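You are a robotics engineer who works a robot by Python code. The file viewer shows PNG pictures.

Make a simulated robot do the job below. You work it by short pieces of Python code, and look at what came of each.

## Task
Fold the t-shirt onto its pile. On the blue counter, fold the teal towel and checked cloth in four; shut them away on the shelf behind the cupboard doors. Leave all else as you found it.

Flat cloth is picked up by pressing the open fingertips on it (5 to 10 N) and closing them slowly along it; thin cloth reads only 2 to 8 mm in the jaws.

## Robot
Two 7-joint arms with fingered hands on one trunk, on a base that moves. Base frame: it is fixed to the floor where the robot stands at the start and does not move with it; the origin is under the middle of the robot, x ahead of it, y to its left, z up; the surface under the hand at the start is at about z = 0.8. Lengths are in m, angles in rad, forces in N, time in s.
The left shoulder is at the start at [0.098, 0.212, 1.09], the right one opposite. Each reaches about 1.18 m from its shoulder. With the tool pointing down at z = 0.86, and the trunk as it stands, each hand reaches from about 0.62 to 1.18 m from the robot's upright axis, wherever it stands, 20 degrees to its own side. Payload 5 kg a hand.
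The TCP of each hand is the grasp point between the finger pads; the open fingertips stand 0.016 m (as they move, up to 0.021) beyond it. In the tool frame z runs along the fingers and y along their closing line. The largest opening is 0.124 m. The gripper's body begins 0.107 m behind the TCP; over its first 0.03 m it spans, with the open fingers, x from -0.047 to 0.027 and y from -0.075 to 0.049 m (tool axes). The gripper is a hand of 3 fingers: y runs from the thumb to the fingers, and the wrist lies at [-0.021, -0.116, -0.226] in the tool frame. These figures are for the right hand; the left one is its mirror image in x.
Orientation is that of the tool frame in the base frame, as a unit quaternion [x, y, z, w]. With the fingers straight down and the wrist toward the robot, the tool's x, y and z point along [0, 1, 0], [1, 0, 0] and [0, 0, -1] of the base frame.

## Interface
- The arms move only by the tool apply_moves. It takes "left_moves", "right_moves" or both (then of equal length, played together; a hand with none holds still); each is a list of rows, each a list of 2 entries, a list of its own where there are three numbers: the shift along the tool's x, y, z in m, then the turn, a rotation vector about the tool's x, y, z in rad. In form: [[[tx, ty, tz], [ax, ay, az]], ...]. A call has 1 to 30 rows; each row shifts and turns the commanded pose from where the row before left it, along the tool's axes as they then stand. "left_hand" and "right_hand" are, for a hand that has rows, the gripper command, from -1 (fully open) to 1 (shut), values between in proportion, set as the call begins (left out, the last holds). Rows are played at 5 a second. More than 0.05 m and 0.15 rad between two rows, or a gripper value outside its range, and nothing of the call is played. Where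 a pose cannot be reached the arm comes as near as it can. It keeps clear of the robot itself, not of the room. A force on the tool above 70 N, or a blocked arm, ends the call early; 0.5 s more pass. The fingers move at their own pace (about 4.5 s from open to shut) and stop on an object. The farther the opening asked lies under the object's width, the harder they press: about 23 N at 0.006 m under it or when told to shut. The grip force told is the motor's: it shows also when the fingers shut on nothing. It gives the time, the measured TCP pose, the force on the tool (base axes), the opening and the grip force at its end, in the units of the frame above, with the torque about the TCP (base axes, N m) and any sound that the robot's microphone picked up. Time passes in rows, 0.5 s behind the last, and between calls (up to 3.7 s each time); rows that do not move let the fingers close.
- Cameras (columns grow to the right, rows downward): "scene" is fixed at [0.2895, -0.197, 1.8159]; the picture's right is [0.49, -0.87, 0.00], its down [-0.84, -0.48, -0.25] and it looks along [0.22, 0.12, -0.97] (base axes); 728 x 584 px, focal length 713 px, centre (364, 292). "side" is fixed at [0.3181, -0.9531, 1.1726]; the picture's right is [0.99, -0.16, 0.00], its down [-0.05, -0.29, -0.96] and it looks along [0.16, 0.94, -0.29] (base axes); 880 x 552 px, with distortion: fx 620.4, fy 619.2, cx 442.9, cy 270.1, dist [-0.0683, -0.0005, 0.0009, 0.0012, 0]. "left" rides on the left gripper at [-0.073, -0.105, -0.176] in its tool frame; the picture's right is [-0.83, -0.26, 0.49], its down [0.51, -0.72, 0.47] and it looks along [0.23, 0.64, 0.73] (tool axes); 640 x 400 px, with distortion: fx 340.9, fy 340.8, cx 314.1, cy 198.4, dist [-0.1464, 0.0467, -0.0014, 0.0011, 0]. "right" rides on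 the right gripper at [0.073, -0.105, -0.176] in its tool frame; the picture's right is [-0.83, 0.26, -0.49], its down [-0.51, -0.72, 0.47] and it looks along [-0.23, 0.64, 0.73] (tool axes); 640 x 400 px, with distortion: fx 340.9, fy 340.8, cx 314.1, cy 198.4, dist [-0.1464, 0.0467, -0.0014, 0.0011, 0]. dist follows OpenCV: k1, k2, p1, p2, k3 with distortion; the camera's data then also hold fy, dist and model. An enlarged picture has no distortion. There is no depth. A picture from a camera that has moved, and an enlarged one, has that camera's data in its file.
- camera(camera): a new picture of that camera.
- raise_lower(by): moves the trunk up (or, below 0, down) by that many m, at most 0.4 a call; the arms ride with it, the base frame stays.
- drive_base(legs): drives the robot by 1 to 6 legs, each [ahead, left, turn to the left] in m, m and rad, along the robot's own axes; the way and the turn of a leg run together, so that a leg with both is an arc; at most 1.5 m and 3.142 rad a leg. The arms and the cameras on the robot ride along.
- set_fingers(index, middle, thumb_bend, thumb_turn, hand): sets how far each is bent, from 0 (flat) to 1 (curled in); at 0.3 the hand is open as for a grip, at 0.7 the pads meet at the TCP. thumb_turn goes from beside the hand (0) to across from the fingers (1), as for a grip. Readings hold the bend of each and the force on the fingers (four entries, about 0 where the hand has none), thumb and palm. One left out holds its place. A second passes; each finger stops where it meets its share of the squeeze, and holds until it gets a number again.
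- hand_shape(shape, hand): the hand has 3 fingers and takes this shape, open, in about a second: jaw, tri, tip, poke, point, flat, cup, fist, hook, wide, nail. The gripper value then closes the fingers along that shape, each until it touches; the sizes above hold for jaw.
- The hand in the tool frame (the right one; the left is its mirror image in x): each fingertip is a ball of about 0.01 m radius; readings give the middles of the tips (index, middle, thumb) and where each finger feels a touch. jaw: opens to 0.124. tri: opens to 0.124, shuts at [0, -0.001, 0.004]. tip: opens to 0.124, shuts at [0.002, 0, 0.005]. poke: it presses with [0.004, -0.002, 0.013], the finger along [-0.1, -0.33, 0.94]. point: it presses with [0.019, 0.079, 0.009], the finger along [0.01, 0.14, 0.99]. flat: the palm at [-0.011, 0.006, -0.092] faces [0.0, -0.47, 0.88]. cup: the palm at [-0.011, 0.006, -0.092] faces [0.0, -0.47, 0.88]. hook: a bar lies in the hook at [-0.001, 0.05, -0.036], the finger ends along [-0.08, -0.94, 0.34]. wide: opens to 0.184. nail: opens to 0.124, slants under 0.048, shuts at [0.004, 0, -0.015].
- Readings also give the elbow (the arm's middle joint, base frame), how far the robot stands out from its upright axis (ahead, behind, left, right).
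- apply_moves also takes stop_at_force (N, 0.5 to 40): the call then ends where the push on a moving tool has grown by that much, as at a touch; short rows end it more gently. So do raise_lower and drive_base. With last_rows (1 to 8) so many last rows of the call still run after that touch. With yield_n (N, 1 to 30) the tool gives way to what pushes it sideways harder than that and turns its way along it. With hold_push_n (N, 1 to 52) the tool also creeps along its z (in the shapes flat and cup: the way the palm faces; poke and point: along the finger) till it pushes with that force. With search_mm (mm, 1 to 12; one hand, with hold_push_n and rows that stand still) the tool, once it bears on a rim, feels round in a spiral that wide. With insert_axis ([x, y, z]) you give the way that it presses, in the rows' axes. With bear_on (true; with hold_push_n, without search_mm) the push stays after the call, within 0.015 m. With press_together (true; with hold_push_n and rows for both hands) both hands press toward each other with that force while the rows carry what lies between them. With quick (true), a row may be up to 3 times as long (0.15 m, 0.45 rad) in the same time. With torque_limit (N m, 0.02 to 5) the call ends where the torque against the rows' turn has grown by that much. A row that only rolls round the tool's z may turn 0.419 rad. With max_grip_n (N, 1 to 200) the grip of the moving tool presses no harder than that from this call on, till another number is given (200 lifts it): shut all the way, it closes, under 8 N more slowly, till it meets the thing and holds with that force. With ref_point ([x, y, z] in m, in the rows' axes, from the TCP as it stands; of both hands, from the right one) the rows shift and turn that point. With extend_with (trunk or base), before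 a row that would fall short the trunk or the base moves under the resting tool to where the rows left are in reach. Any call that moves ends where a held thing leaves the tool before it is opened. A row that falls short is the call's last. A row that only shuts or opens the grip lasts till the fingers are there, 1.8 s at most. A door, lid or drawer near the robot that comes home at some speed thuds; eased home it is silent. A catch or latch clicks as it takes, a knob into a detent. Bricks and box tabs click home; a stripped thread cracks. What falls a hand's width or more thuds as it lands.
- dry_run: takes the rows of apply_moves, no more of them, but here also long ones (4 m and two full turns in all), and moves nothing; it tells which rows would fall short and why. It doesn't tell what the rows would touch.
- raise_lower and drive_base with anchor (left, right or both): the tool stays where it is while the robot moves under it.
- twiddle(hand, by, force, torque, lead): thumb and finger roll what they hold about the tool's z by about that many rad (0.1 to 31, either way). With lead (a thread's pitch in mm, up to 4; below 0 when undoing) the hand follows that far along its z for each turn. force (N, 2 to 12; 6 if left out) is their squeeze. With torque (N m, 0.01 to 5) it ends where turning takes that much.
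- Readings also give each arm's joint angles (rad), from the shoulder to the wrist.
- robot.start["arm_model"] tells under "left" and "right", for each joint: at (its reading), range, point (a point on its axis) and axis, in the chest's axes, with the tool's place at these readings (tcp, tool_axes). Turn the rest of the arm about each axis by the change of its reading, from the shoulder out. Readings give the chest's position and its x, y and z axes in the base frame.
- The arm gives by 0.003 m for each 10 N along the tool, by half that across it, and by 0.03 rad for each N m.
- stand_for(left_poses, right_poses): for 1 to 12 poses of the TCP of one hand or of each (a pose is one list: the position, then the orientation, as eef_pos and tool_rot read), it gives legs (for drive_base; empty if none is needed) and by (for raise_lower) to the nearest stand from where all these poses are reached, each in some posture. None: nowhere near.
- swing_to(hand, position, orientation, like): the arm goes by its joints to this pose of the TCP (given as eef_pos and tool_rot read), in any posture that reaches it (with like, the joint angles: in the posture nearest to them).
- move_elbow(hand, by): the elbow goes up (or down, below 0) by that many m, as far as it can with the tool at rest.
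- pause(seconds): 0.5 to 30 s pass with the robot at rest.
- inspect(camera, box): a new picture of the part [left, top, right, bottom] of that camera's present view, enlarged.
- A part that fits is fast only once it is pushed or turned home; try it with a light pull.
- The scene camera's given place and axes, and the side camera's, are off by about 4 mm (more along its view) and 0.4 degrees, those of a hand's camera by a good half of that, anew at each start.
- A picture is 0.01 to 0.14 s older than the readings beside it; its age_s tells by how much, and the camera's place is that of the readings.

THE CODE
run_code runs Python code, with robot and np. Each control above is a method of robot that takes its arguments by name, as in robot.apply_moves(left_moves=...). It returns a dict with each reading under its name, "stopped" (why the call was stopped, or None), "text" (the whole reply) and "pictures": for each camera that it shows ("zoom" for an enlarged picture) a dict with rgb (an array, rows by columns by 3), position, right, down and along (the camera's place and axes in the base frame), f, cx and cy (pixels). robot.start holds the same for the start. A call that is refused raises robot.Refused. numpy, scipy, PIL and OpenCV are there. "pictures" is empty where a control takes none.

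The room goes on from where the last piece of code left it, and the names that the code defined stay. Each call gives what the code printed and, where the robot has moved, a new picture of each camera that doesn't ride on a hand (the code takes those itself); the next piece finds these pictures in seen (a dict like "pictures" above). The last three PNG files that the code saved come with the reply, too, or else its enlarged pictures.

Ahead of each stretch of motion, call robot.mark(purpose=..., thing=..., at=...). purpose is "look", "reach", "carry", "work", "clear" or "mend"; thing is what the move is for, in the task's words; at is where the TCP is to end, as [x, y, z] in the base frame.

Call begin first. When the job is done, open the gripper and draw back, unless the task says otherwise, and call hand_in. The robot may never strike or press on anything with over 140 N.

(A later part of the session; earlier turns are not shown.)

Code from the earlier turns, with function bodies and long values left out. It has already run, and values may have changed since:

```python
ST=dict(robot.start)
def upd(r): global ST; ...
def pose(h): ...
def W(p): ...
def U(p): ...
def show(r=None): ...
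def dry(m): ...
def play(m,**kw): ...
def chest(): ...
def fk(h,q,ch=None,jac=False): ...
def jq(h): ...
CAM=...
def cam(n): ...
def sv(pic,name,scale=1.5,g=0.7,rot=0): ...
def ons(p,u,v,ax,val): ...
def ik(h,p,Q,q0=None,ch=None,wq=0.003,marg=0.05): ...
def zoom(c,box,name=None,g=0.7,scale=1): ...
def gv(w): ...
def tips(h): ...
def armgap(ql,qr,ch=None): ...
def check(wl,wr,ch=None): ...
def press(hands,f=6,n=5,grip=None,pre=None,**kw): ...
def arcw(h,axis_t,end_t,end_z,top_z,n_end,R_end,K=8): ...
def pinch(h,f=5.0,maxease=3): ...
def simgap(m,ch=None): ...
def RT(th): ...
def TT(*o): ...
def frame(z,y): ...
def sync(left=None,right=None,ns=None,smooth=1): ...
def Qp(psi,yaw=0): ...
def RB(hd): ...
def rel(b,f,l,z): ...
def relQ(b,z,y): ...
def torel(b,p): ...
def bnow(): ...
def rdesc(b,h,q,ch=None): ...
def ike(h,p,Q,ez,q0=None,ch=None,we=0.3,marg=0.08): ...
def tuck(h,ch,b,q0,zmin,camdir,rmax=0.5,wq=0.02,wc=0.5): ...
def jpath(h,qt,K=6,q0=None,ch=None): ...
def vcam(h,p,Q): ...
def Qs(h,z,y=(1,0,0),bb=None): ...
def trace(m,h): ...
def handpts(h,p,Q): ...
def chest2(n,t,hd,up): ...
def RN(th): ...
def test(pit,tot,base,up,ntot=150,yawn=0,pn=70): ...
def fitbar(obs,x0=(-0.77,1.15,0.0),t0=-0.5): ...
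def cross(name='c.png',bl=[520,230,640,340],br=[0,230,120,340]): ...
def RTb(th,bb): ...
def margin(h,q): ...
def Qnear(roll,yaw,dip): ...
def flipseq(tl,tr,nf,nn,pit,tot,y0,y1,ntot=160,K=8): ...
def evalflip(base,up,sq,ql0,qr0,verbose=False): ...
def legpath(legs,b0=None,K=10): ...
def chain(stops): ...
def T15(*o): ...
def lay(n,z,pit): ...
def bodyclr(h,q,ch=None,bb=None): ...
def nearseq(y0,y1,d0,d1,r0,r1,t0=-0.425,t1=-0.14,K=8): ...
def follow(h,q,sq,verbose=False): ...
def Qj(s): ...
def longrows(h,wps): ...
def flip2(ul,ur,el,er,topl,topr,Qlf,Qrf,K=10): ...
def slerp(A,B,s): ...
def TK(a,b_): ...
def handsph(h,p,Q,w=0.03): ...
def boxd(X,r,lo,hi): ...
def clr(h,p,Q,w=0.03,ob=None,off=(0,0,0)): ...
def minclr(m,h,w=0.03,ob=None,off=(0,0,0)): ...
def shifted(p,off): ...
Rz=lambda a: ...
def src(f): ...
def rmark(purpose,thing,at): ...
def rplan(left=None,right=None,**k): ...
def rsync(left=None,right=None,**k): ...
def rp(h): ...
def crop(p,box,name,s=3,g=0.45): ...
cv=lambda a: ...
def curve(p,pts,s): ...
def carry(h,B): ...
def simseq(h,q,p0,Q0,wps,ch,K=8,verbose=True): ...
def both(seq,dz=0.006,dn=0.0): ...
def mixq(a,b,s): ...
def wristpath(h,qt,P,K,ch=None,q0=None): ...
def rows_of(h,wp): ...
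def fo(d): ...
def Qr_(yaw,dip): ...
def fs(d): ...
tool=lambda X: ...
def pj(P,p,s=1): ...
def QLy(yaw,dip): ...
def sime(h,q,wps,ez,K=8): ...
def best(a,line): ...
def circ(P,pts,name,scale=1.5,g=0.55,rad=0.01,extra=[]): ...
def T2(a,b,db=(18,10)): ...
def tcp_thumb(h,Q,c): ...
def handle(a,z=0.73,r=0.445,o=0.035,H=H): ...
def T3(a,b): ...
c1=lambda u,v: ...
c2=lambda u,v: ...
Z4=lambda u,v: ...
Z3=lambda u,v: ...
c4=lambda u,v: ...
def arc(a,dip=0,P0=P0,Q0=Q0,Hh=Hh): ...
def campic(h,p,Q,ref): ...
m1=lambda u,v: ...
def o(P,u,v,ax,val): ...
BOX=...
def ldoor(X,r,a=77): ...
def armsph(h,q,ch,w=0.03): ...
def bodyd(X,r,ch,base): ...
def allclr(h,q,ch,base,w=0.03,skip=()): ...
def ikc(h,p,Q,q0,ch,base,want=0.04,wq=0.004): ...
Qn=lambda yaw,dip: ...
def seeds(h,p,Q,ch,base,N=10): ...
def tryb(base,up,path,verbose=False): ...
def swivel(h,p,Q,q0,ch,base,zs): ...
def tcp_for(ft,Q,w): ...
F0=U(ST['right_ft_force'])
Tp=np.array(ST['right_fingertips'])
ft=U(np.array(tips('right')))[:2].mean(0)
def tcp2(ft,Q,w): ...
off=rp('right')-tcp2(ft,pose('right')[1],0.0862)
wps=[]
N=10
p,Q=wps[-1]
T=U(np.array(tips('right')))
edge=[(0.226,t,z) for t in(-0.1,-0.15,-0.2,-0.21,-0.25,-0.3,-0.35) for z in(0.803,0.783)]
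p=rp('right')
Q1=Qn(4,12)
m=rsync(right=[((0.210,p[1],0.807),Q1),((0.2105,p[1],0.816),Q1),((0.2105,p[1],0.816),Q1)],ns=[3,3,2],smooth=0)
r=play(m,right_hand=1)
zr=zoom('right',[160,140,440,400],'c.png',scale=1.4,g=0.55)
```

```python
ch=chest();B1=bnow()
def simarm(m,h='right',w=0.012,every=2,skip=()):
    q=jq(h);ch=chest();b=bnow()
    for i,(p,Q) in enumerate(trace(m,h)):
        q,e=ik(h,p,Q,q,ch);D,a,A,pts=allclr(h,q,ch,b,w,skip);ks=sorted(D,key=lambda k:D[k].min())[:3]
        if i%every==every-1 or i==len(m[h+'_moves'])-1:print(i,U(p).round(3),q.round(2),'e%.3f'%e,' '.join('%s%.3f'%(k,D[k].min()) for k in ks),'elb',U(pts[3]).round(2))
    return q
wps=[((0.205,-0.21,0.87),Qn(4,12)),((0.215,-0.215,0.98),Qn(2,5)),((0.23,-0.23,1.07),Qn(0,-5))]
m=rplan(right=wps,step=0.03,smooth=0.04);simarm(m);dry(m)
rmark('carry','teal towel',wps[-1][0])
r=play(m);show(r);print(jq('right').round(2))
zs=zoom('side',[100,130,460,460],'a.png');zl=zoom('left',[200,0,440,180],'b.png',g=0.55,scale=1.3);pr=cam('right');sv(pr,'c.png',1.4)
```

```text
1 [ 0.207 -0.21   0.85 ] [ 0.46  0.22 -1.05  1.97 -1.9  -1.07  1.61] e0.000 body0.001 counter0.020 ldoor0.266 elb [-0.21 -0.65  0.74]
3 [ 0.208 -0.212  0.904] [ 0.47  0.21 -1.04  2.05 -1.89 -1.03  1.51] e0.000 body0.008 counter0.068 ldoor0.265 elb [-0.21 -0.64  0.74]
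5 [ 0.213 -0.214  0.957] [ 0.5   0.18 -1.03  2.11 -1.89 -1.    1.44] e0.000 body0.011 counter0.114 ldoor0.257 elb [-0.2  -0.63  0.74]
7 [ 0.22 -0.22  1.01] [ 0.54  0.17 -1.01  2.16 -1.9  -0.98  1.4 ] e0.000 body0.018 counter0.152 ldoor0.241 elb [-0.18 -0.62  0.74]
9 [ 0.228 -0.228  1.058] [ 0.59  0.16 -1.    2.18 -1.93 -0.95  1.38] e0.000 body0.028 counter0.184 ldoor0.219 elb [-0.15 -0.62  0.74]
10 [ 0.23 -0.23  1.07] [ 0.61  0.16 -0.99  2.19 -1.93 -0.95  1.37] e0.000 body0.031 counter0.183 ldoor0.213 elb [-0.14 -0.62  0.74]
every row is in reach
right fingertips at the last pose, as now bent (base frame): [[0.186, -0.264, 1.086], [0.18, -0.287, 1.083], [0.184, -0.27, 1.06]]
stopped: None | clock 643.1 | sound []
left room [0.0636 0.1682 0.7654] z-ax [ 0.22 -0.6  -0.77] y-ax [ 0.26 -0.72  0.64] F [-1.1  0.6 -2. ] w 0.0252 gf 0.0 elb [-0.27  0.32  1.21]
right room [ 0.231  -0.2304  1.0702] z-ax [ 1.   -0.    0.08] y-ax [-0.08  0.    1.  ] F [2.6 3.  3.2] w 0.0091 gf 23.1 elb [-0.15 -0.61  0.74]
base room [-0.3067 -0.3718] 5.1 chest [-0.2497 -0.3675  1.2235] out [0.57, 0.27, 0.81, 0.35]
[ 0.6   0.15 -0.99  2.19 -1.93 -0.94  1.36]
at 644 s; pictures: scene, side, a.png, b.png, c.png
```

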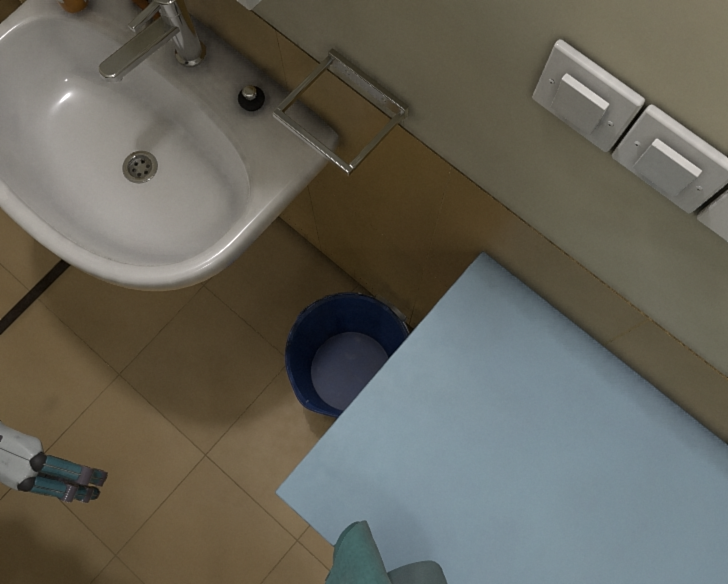

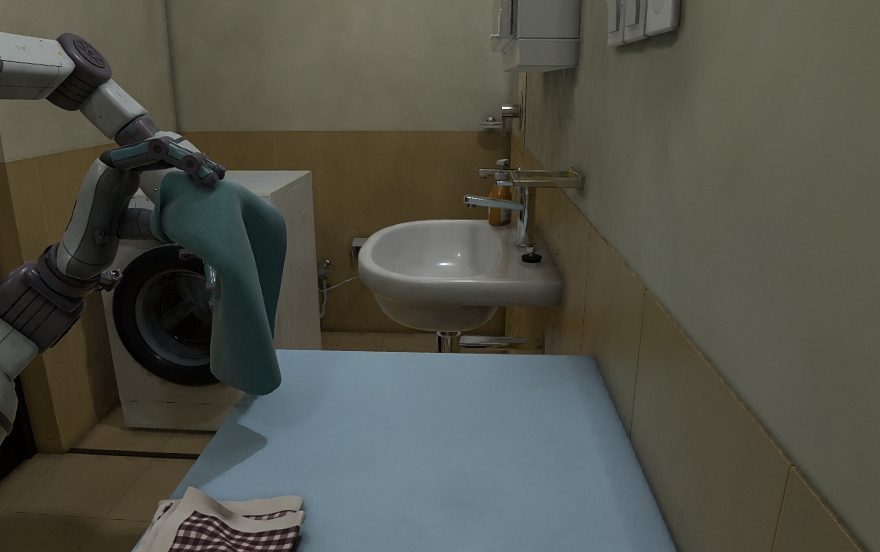

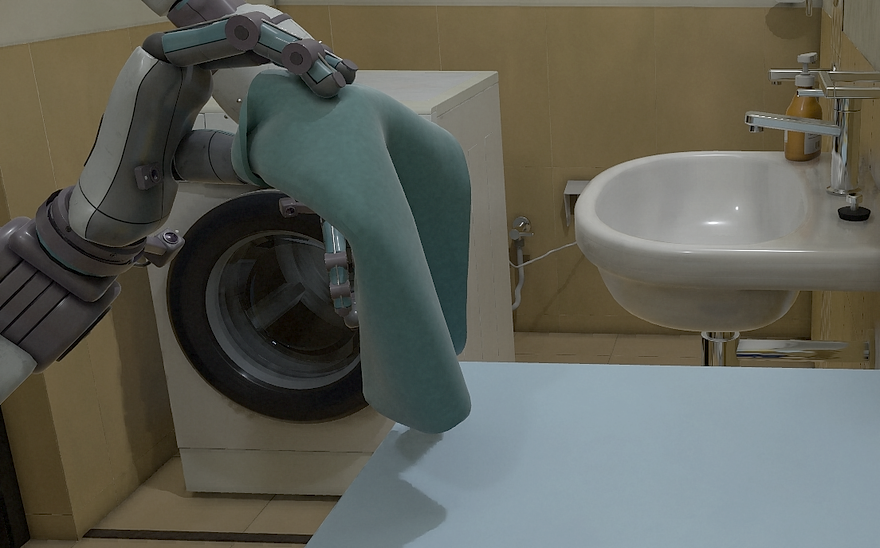

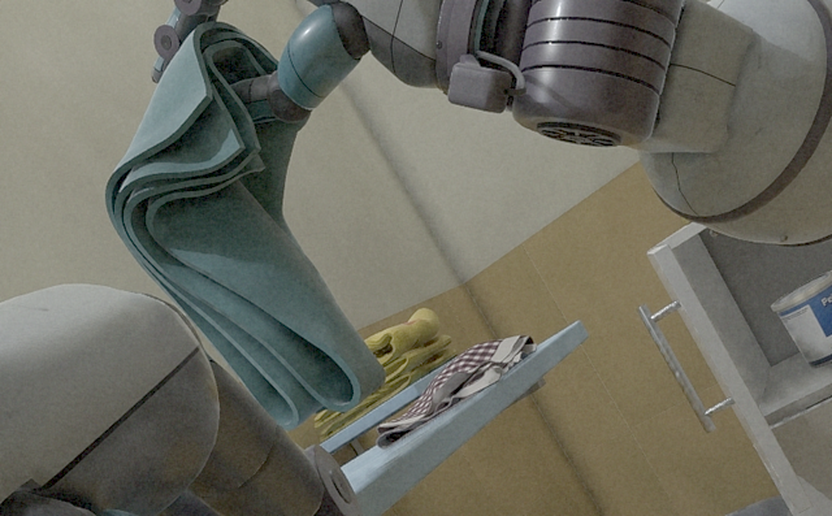

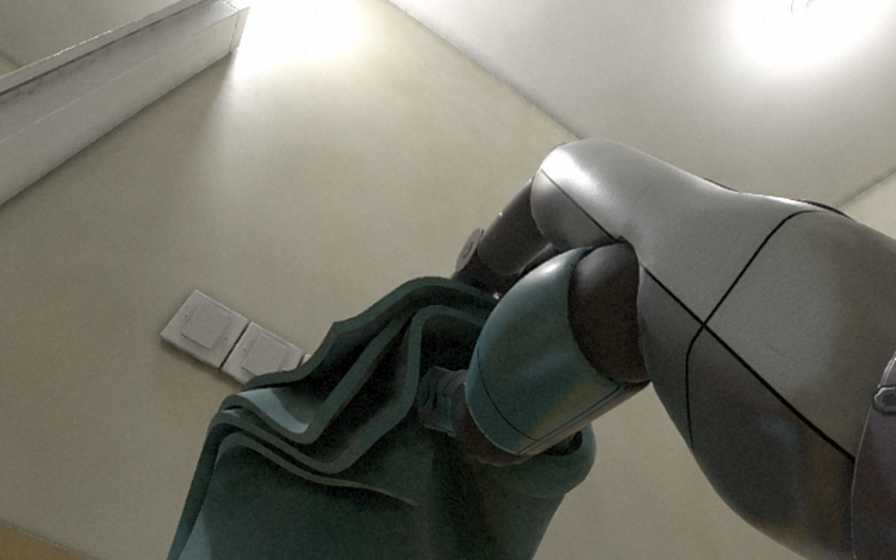

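```python
zr=zoom('right',[130,190,440,400],'c.png',scale=1.5,g=0.45);zl2=zoom('left',[215,0,335,90],'b.png',g=0.5,scale=1.4)
print('low right',TT((zs,440,432),(zl,378/1.3,390/1.3)))
print('low left',TT((zs,458,355),(zl,290/1.3,428/1.3)))
print('shoulder left',TT((zs,466,160),(zl,108/1.3,190/1.3)))
print(ons(zs,365,400,1,-0.31),ons(zs,440,432,1,-0.28))
```

```text
low right (array([ 0.2907, -0.3019,  0.8545]), [0.0164, 0.0164])
low left (array([ 0.2814, -0.1806,  0.8604]), [0.0039, 0.0039])
shoulder left (array([ 0.2934, -0.1739,  1.0283]), [0.0161, 0.0161])
[ 0.2637 -0.31    0.8899] [ 0.2993 -0.28    0.8521]
at 648 s; pictures: c.png, b.png
```

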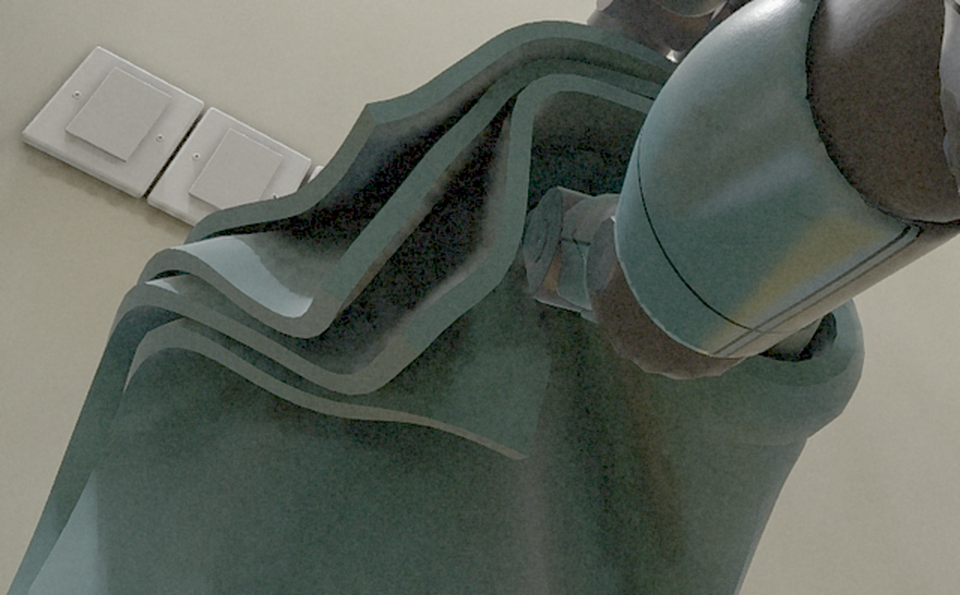

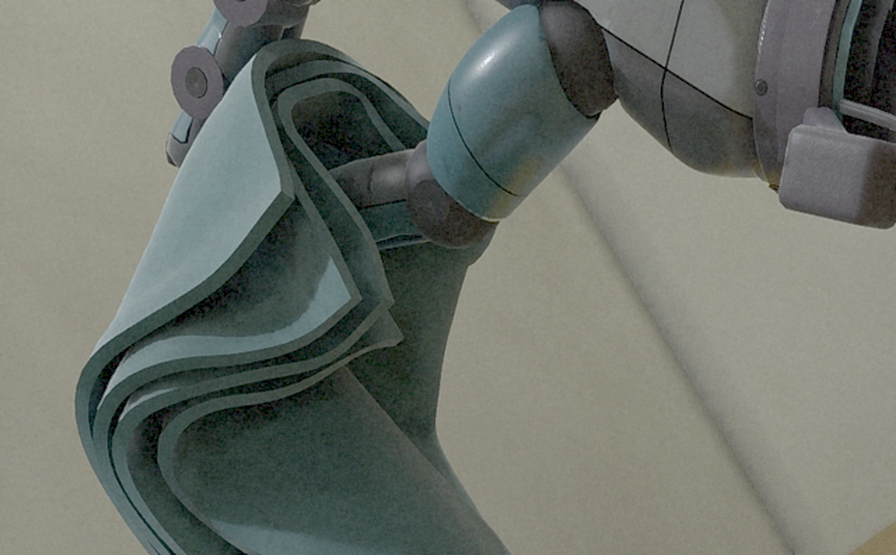

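```python
wps=[((0.27,-0.42,1.11),Qn(-8,-12)),((0.27,-0.68,1.10),Qn(-26,-15)),((0.17,-0.93,1.08),Qn(-55,-14)),((0.0,-1.04,1.0),Qn(-82,-10)),((-0.08,-1.06,0.82),Qn(-94,-6)),((-0.10,-1.08,0.745),Qn(-97,-5))]
m=rplan(right=wps,step=0.04,smooth=0.06);print(len(m['right_moves']));simarm(m,every=3)
print(min(np.linalg.norm(p+Q.apply([-0.021,-0.116,-0.226])-fk('right',jq('right'))[2][1]) for p,Q in trace(m,'right')))
mm={'right_moves':m['right_moves'][:30]};dry(mm)
```

```text
33
2 [ 0.248 -0.315  1.088] [ 0.6   0.29 -0.88  2.28 -1.91 -0.95  1.41] e0.000 body0.083 counter0.167 ldoor0.191 elb [-0.14 -0.68  0.75]
5 [ 0.268 -0.426  1.107] [ 0.57  0.47 -0.72  2.36 -1.88 -0.99  1.5 ] e0.000 counter0.148 ldoor0.149 body0.149 elb [-0.14 -0.77  0.78]
8 [ 0.27  -0.541  1.105] [ 0.46  0.64 -0.55  2.39 -1.85 -1.1   1.58] e0.000 ldoor0.106 counter0.135 body0.187 elb [-0.18 -0.85  0.82]
11 [ 0.268 -0.656  1.101] [ 0.31  0.79 -0.34  2.37 -1.81 -1.22  1.67] e0.000 ldoor0.089 counter0.124 rhandle0.189 elb [-0.22 -0.91  0.87]
14 [ 0.236 -0.765  1.093] [ 0.08  0.86 -0.1   2.36 -1.77 -1.36  1.7 ] e0.000 ldoor0.075 counter0.124 rhandle0.171 elb [-0.28 -0.94  0.91]
17 [ 0.193 -0.872  1.085] [-0.13  0.84  0.16  2.33 -1.72 -1.45  1.71] e0.000 ldoor0.059 counter0.125 rhandle0.188 elb [-0.34 -0.95  0.94]
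20 [ 0.126 -0.958  1.059] [-0.28  0.74  0.33  2.28 -1.7  -1.53  1.71] e0.000 ldoor0.074 counter0.155 top0.214 elb [-0.4  -0.93  0.95]
23 [ 0.036 -1.016  1.016] [-0.37  0.61  0.4   2.23 -1.71 -1.63  1.7 ] e0.000 ldoor0.065 counter0.205 items0.206 elb [-0.46 -0.88  0.94]
26 [-0.03  -1.048  0.932] [-0.36  0.5   0.37  2.08 -1.73 -1.73  1.76] e0.000 ldoor0.083 top0.147 items0.176 elb [-0.49 -0.84  0.92]
29 [-0.075 -1.061  0.827] [-0.28  0.41  0.3   1.87 -1.74 -1.82  1.87] e0.000 top0.110 ldoor0.112 body0.163 elb [-0.48 -0.8   0.88]
32 [-0.1   -1.08   0.745] [-0.19  0.37  0.28  1.64 -1.72 -1.87  2.  ] e0.000 top0.103 ldoor0.131 body0.136 elb [-0.46 -0.78  0.85]
0.40647627632995936
every row is in reach
right fingertips at the last pose, as now bent (base frame): [[-0.274, -1.031, 0.843], [-0.297, -1.025, 0.84], [-0.281, -1.028, 0.817]]
at 649 s; pictures: scene, side
```

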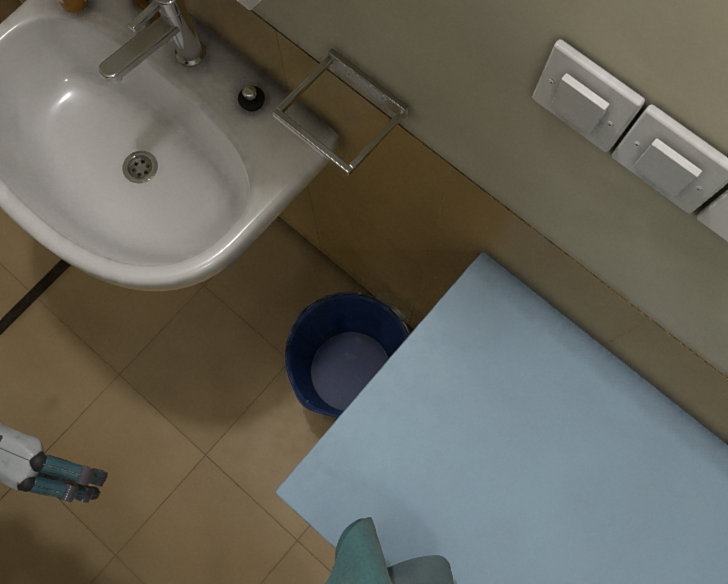

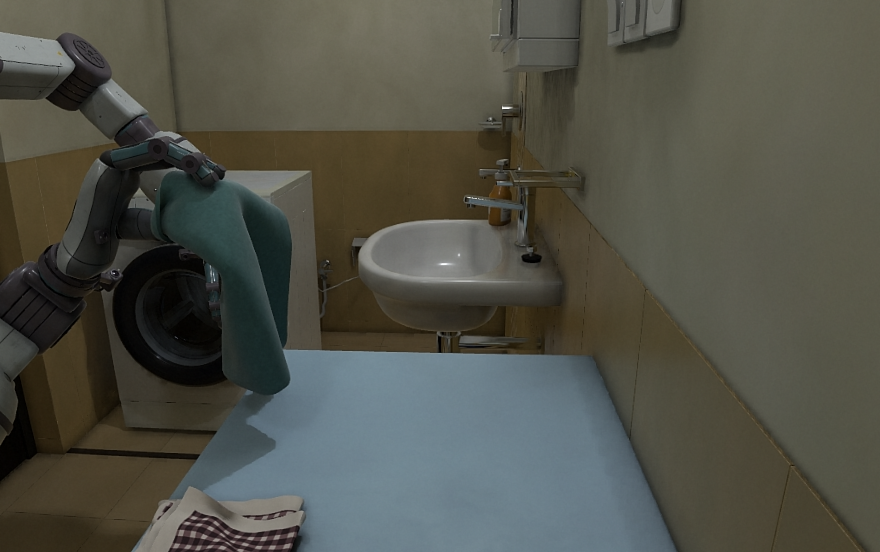

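```python
wps=[((0.27,-0.42,1.115),Qn(-8,-10)),((0.27,-0.68,1.115),Qn(-26,-12)),((0.17,-0.93,1.095),Qn(-55,-11)),((0.0,-1.04,1.02),Qn(-82,-8)),((-0.08,-1.06,0.83),Qn(-93,-3)),((-0.10,-1.075,0.75),Qn(-96,-1))]
m=rplan(right=wps,n=30,smooth=0.06);print(max(np.linalg.norm(t) for t,a in m['right_moves']),max(np.linalg.norm(a) for t,a in m['right_moves']));simarm(m,every=5)
rr=dry(m);assert 'every row is in reach' in rr['text']
rmark('carry','teal towel',wps[-1][0])
r=play(m);show(r);print(jq('right').round(2))
zl=zoom('left',[380,20,600,200],'b.png',g=0.55,scale=1.4);pr=cam('right');sv(pr,'c.png',1.5,0.6)
```

```text
0.042708618491582216 0.09402449904281263
4 [ 0.265 -0.406  1.11 ] [ 0.57  0.42 -0.74  2.37 -1.84 -0.96  1.43] e0.000 body0.134 counter0.161 ldoor0.165 elb [-0.15 -0.74  0.77]
9 [ 0.27  -0.619  1.115] [ 0.35  0.71 -0.37  2.43 -1.75 -1.12  1.58] e0.000 ldoor0.108 counter0.147 body0.206 elb [-0.21 -0.88  0.84]
14 [ 0.213 -0.823  1.104] [-0.04  0.8   0.1   2.41 -1.68 -1.32  1.65] e0.000 ldoor0.088 counter0.146 rhandle0.183 elb [-0.32 -0.93  0.91]
19 [ 0.089 -0.982  1.059] [-0.3   0.62  0.41  2.32 -1.67 -1.46  1.66] e0.000 ldoor0.088 counter0.183 body0.228 elb [-0.44 -0.89  0.93]
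24 [-0.041 -1.05   0.922] [-0.34  0.41  0.41  2.1  -1.73 -1.65  1.77] e0.000 ldoor0.090 top0.140 body0.171 elb [-0.5 -0.8  0.9]
29 [-0.1   -1.075  0.75 ] [-0.21  0.3   0.33  1.72 -1.72 -1.77  1.99] e0.000 top0.105 body0.120 ldoor0.130 elb [-0.47 -0.75  0.85]
every row is in reach
right fingertips at the last pose, as now bent (base frame): [[-0.302, -1.042, 0.765], [-0.324, -1.035, 0.762], [-0.307, -1.036, 0.74]]
stopped: None | clock 655.4 | sound []
left room [0.0636 0.1682 0.7655] z-ax [ 0.22 -0.6  -0.77] y-ax [ 0.26 -0.72  0.64] F [-1.1  0.4 -2.1] w 0.0252 gf 0.0 elb [-0.27  0.32  1.21]
right room [-0.0964 -1.0758  0.7481] z-ax [-0.1  -0.99  0.02] y-ax [-0.01  0.02  1.  ] F [6.5 5.1 0.8] w 0.0078 gf 23.3 elb [-0.47 -0.73  0.84]
base room [-0.3066 -0.3718] 5.1 chest [-0.2498 -0.3675  1.2236] out [0.45, 0.27, 0.81, 0.74]
[-0.18  0.26  0.37  1.71 -1.76 -1.71  2.01]
at 656 s; pictures: scene, side, b.png, c.png
```

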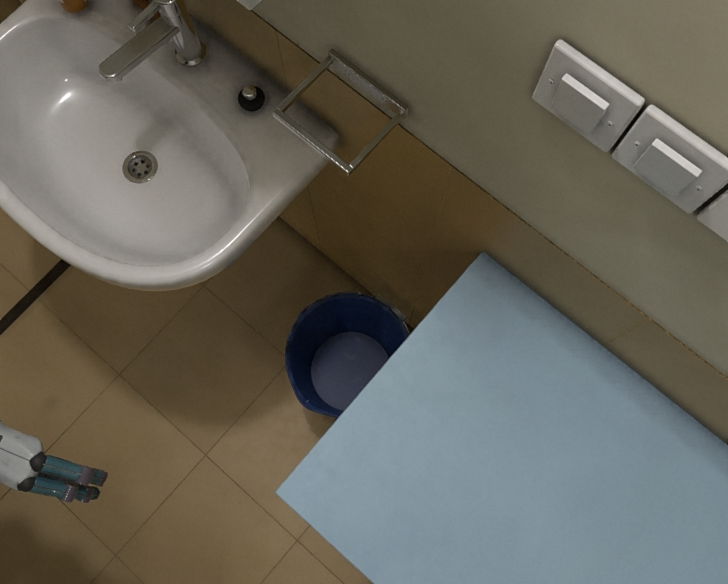

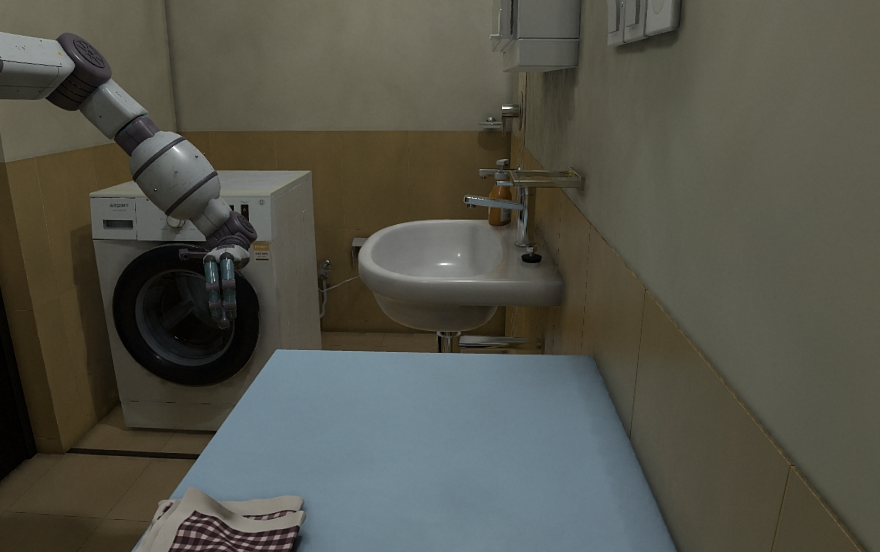

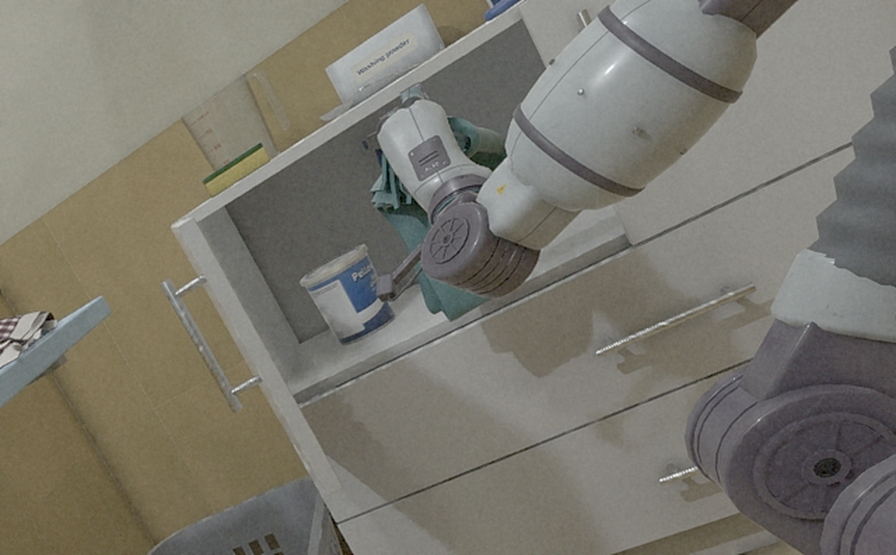

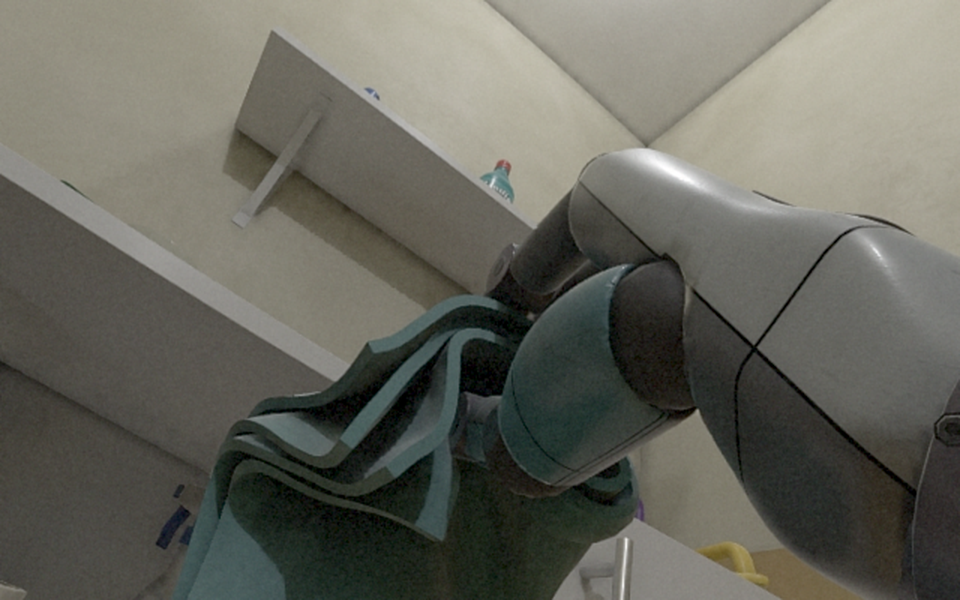

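```python
r=upd(robot.pause(seconds=0.5)) if False else None
pr=cam('right')
E=[(n,-1.21,z) for n in(0.1,0.05,0,-0.05,-0.1) for z in(0.813,0.83)]+[(-0.237,-1.19,0.81),(-0.282,-1.155,0.779),(0.0,-1.58,0.813),(0.1,-1.58,0.813),(0.2,-1.58,0.813)]
circ(pr,[],'c.png',1.6,extra=E)
zl=zoom('left',[440,40,560,140])
w=U(fk('right',jq('right'))[2][5]);p,Q=pose('right');camp=U(p+Q.apply(CAM['right']['p']))
E2=[(n,-1.21,0.51) for n in(0.2,0.1,0,-0.1,-0.2,-0.237)]+[(n,-1.21,0.813) for n in(0.1,0,-0.1,-0.2,-0.237)]+[camp,rp('right')]
circ(zl,[w],'b.png',1.5,rad=0.045,extra=E2)
for uv in[(575,150),(300,375),(0,145),(0,172),(330,380)]:
    print(uv,ons(pr,uv[0]/1.5,uv[1]/1.5,1,-1.21).round(3),ons(pr,uv[0]/1.5,uv[1]/1.5,1,-1.19).round(3))
```

```text
(575, 150) [-0.212 -1.21   1.251] [-0.198 -1.19   1.21 ]
(300, 375) [-0.046 -1.21   0.784] [-0.044 -1.19   0.774]
(0, 145) [ 0.171 -1.21   0.806] [ 0.16  -1.19   0.796]
(0, 172) [ 0.159 -1.21   0.792] [ 0.148 -1.19   0.782]
(330, 380) [-0.065 -1.21   0.791] [-0.061 -1.19   0.781]
at 658 s; pictures: c.png, b.png
```

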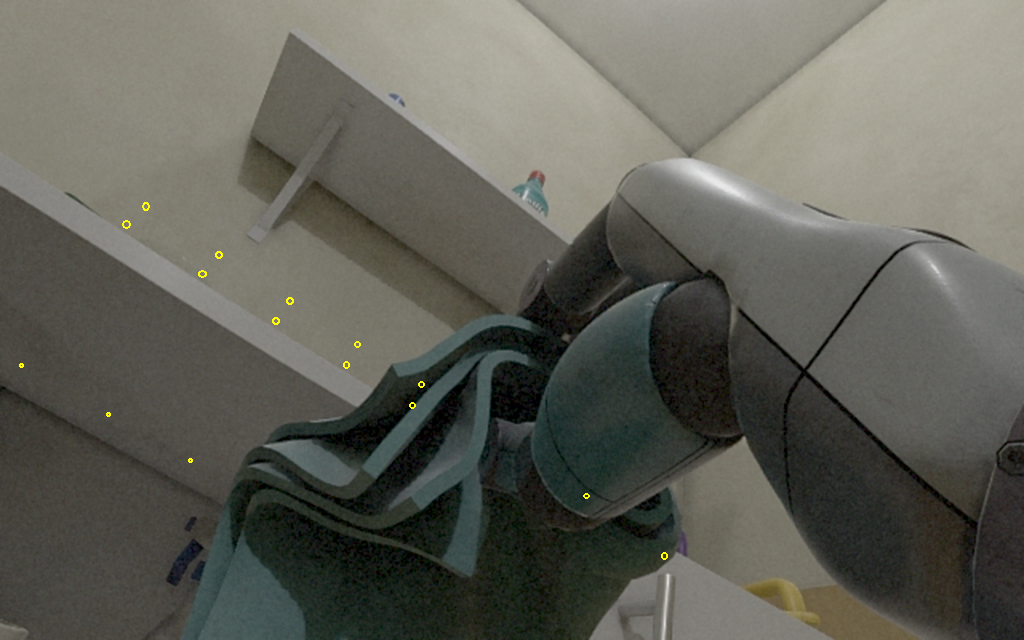

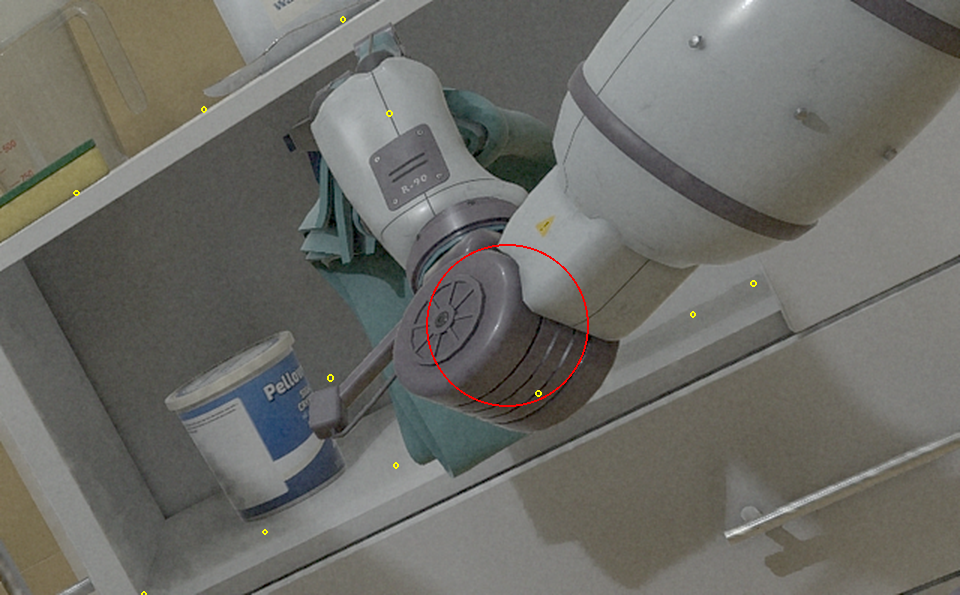

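```python
zA=zoom('left',[462,38,516,80],'a.png',g=0.5,scale=1.4);zB=zoom('left',[470,92,530,132],'b.png',g=0.5,scale=1.4)
f=lambda u,v,t:ons(zl,u/1.5,v/1.5,1,t).round(3)
print('knuckle',f(385,27,-1.04),'palm top',f(400,57,-0.99))
print('top lower edge',f(25,258,-1.21),f(300,84,-1.21),f(425,5,-1.21),' upper',f(100,180,-1.21))
print('shelf top edge',f(200,575,-1.21),f(420,463,-1.21),f(640,345,-1.21),f(760,278,-1.21),' lower',f(300,548,-1.21),f(780,312,-1.21))
print('towel low',[f(453,477,t) for t in(-1.10,-1.13,-1.16)],f(412,460,-1.13),f(525,436,-1.13))
print('cam body',f(327,412,-0.905),camp.round(3),'wrist',f(505,340,-0.85),w.round(3))
print('door corner',f(797,332,-1.19))
print('right cam: door corner',ons(pr,678/1.6,553/1.6,1,-1.19).round(3),'handle top',ons(pr,667/1.6,576/1.6,1,-1.155).round(3))
print(ST['clock'])
```

```text
knuckle [-0.114 -1.04   0.797] palm top [-0.112 -0.99   0.779]
top lower edge [ 0.154 -1.21   0.793] [-0.06  -1.21   0.791] [-0.145 -1.21   0.791]  upper [ 0.082 -1.21   0.811]
shelf top edge [ 0.156 -1.21   0.503] [-0.014 -1.21   0.504] [-0.166 -1.21   0.508] [-0.241 -1.21   0.512]  lower [ 0.084 -1.21   0.486] [-0.243 -1.21   0.484]
towel low [array([-0.032, -1.1  ,  0.508]), array([-0.031, -1.13 ,  0.501]), array([-0.03 , -1.16 ,  0.494])] [-0.014 -1.13   0.525] [-0.08  -1.13   0.504]
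cam body [ 0.005 -0.905  0.624] [-0.005 -0.91   0.64 ] wrist [-0.091 -0.85   0.622] [-0.095 -0.852  0.628]
door corner [-0.244 -1.19   0.471]
right cam: door corner [-0.336 -1.19   0.807] handle top [-0.286 -1.155  0.767]
655.4
at 658 s; pictures: a.png, b.png
```

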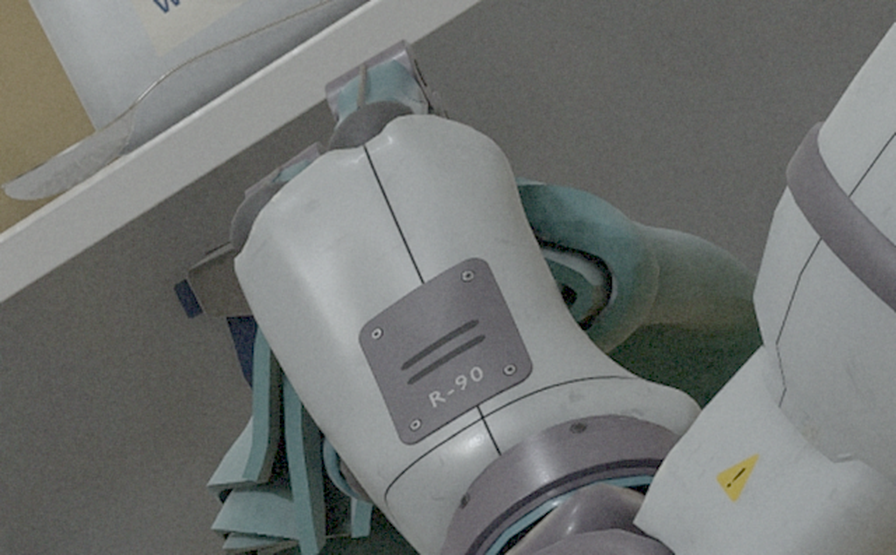

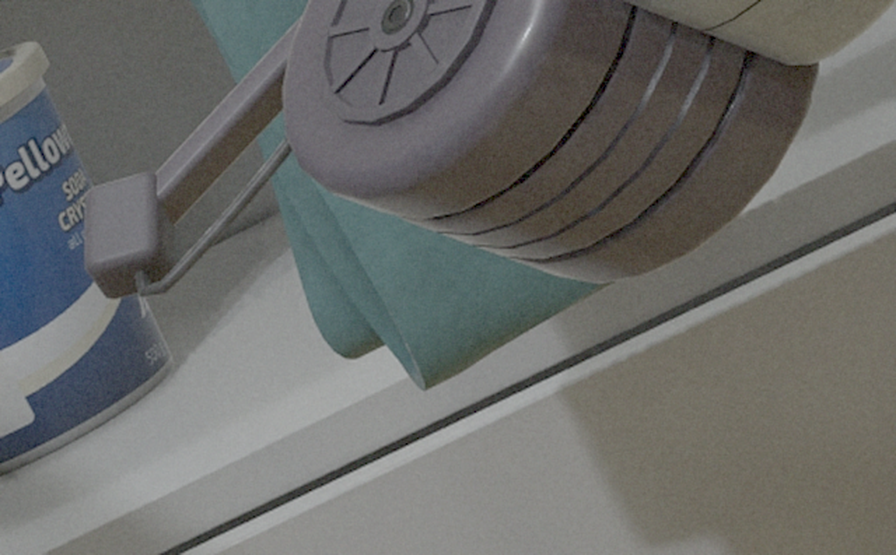

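```python
zr=zoom('right',[230,220,440,400],'c.png',scale=1.5,g=0.42)
print('roll right',f(556,130,-1.10),'left flaps',f(300,240,-1.06))
BOX['top']=([-0.71,-1.6,0.794],[0.24,-1.205,0.815]);BOX['low']=([-0.71,-1.6,0.0],[0.24,-1.205,0.508]);BOX['drawer']=([-0.71,-1.21,0.0],[0.24,-1.187,0.48])
BOX['items']=([-0.71,-1.6,0.815],[0.24,-1.24,1.12]);BOX['rdoor']=([-0.71,-1.21,0.475],[-0.237,-1.187,0.812]);BOX['rhandle']=([-0.29,-1.19,0.60],[-0.275,-1.148,0.772])
def simarm2(m,h='right',w=0.008,every=2,keys=('top','low','rdoor','rhandle','body','spray','tub')):
    q=jq(h);ch=chest();b=bnow()
    for i,(p,Q) in enumerate(trace(m,h)):
        q,e=ik(h,p,Q,q,ch);D,a,A,pts=allclr(h,q,ch,b,w)
        if i%every==every-1 or i==len(m[h+'_moves'])-1:print(i,U(p).round(3),q.round(2),'e%.3f'%e,' '.join('%s %.3f'%(k,D[k].min()) for k in keys if D[k].min()<0.06),'elb',U(pts[3]).round(2))
    return q
wps=[((-0.112,-1.17,0.757),Qn(-99,-12)),((-0.125,-1.235,0.744),Qn(-102,-15)),((-0.175,-1.39,0.744),Qn(-107,-15))]
m=rplan(right=wps,step=0.025,smooth=0.02);simarm2(m,every=1)
```

```text
roll right [-0.171 -1.1    0.682] left flaps [-0.02  -1.06   0.709]
0 [-0.098 -1.086  0.749] [-0.17  0.27  0.38  1.69 -1.77 -1.72  2.02] e0.000  elb [-0.46 -0.74  0.84]
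1 [-0.101 -1.104  0.751] [-0.16  0.29  0.4   1.64 -1.78 -1.73  2.04] e0.000  elb [-0.46 -0.75  0.84]
2 [-0.105 -1.126  0.753] [-0.15  0.32  0.42  1.57 -1.78 -1.74  2.07] e0.000  elb [-0.45 -0.76  0.84]
3 [-0.108 -1.148  0.755] [-0.13  0.35  0.44  1.51 -1.79 -1.76  2.1 ] e0.000 top 0.048 elb [-0.44 -0.78  0.84]
4 [-0.112 -1.17   0.755] [-0.11  0.38  0.46  1.43 -1.8  -1.77  2.13] e0.000 top 0.029 elb [-0.42 -0.79  0.84]
5 [-0.116 -1.192  0.753] [-0.09  0.4   0.47  1.36 -1.79 -1.78  2.16] e0.000 top 0.018 elb [-0.41 -0.8   0.84]
6 [-0.121 -1.213  0.748] [-0.06  0.43  0.48  1.28 -1.79 -1.78  2.2 ] e0.000 top 0.010 elb [-0.4  -0.81  0.84]
7 [-0.126 -1.235  0.745] [-0.03  0.45  0.49  1.2  -1.78 -1.78  2.23] e0.000 top 0.007 elb [-0.38 -0.82  0.83]
8 [-0.132 -1.256  0.744] [-0.01  0.47  0.5   1.14 -1.76 -1.78  2.26] e0.000 top 0.003 elb [-0.37 -0.83  0.84]
9 [-0.139 -1.277  0.744] [ 0.    0.5   0.51  1.08 -1.75 -1.76  2.3 ] e0.000 top 0.003 elb [-0.36 -0.84  0.84]
10 [-0.146 -1.299  0.744] [ 0.02  0.52  0.53  1.02 -1.73 -1.75  2.33] e0.000 top 0.003 low 0.055 elb [-0.35 -0.84  0.84]
11 [-0.152 -1.32   0.744] [ 0.05  0.55  0.53  0.94 -1.72 -1.74  2.37] e0.000 top 0.003 low 0.038 rhandle 0.059 elb [-0.34 -0.85  0.84]
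12 [-0.159 -1.341  0.744] [ 0.07  0.58  0.54  0.86 -1.71 -1.73  2.41] e0.000 top 0.003 low 0.023 rdoor 0.052 rhandle 0.046 elb [-0.32 -0.86  0.85]
13 [-0.166 -1.362  0.744] [ 0.11  0.61  0.54  0.77 -1.7  -1.72  2.46] e0.000 top 0.003 low 0.012 rdoor 0.041 rhandle 0.037 elb [-0.31 -0.88  0.85]
14 [-0.172 -1.38   0.744] [ 0.15  0.64  0.54  0.67 -1.7  -1.71  2.5 ] e0.000 top 0.003 low 0.006 rdoor 0.029 rhandle 0.031 elb [-0.29 -0.89  0.85]
15 [-0.175 -1.39   0.744] [ 0.18  0.66  0.53  0.61 -1.7  -1.7   2.53] e0.000 top 0.003 low 0.005 rdoor 0.023 rhandle 0.029 elb [-0.28 -0.89  0.86]
at 658 s; pictures: c.png
```

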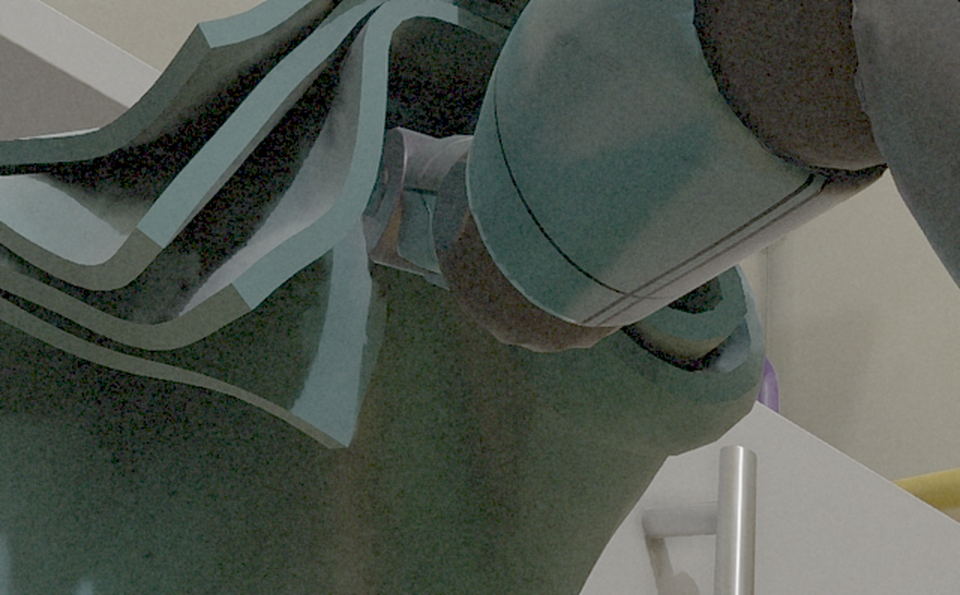

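```python
wps=[((-0.108,-1.145,0.764),Qn(-98,-10)),((-0.113,-1.18,0.757),Qn(-100,-13)),((-0.12,-1.215,0.744),Qn(-101,-13))]
m=rplan(right=wps,step=0.022,smooth=0.015);simarm2(m,every=1)
rmark('carry','teal towel',wps[-1][0])
r=play(m);show(r);print(jq('right').round(2))
zl=zoom('left',[440,30,560,130],'a.png',g=0.5,scale=1.5);zA=zoom('left',[468,34,516,72],'b.png',g=0.5,scale=1.3);pr=cam('right');sv(pr,'c.png',1.5,0.55)
```

```text
0 [-0.098 -1.084  0.75 ] [-0.18  0.27  0.38  1.69 -1.77 -1.72  2.01] e0.000  elb [-0.46 -0.74  0.84]
1 [-0.1   -1.1    0.754] [-0.17  0.29  0.4   1.65 -1.78 -1.73  2.03] e0.000  elb [-0.46 -0.75  0.84]
2 [-0.103 -1.118  0.758] [-0.16  0.31  0.42  1.61 -1.79 -1.74  2.05] e0.000  elb [-0.45 -0.76  0.84]
3 [-0.107 -1.137  0.762] [-0.15  0.34  0.43  1.55 -1.8  -1.75  2.07] e0.000 top 0.056 elb [-0.44 -0.77  0.84]
4 [-0.109 -1.155  0.762] [-0.13  0.36  0.45  1.49 -1.8  -1.76  2.1 ] e0.000 top 0.039 elb [-0.43 -0.78  0.84]
5 [-0.112 -1.174  0.758] [-0.11  0.38  0.46  1.42 -1.8  -1.77  2.13] e0.000 top 0.024 elb [-0.42 -0.79  0.84]
6 [-0.115 -1.192  0.753] [-0.08  0.4   0.47  1.36 -1.79 -1.78  2.16] e0.000 top 0.018 elb [-0.41 -0.8   0.84]
7 [-0.118 -1.207  0.747] [-0.07  0.42  0.48  1.31 -1.78 -1.77  2.18] e0.000 top 0.015 elb [-0.4  -0.8   0.83]
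8 [-0.12  -1.215  0.744] [-0.06  0.42  0.48  1.28 -1.78 -1.77  2.2 ] e0.000 top 0.012 elb [-0.4  -0.81  0.83]
stopped: None | clock 660.1 | sound []
left room [0.0636 0.1682 0.7655] z-ax [ 0.22 -0.6  -0.77] y-ax [ 0.26 -0.72  0.64] F [-1.   0.6 -2. ] w 0.0252 gf 0.0 elb [-0.27  0.32  1.21]
right room [-0.1197 -1.2151  0.7441] z-ax [-0.19 -0.96  0.22] y-ax [0.04 0.22 0.97] F [7.5 5.5 1.2] w 0.0077 gf 22.7 elb [-0.39 -0.79  0.83]
base room [-0.3067 -0.3718] 5.1 chest [-0.2496 -0.3678  1.2235] out [0.45, 0.27, 0.81, 0.88]
[-0.04  0.39  0.52  1.28 -1.83 -1.73  2.21]
at 661 s; pictures: scene, side, a.png, b.png, c.png
```

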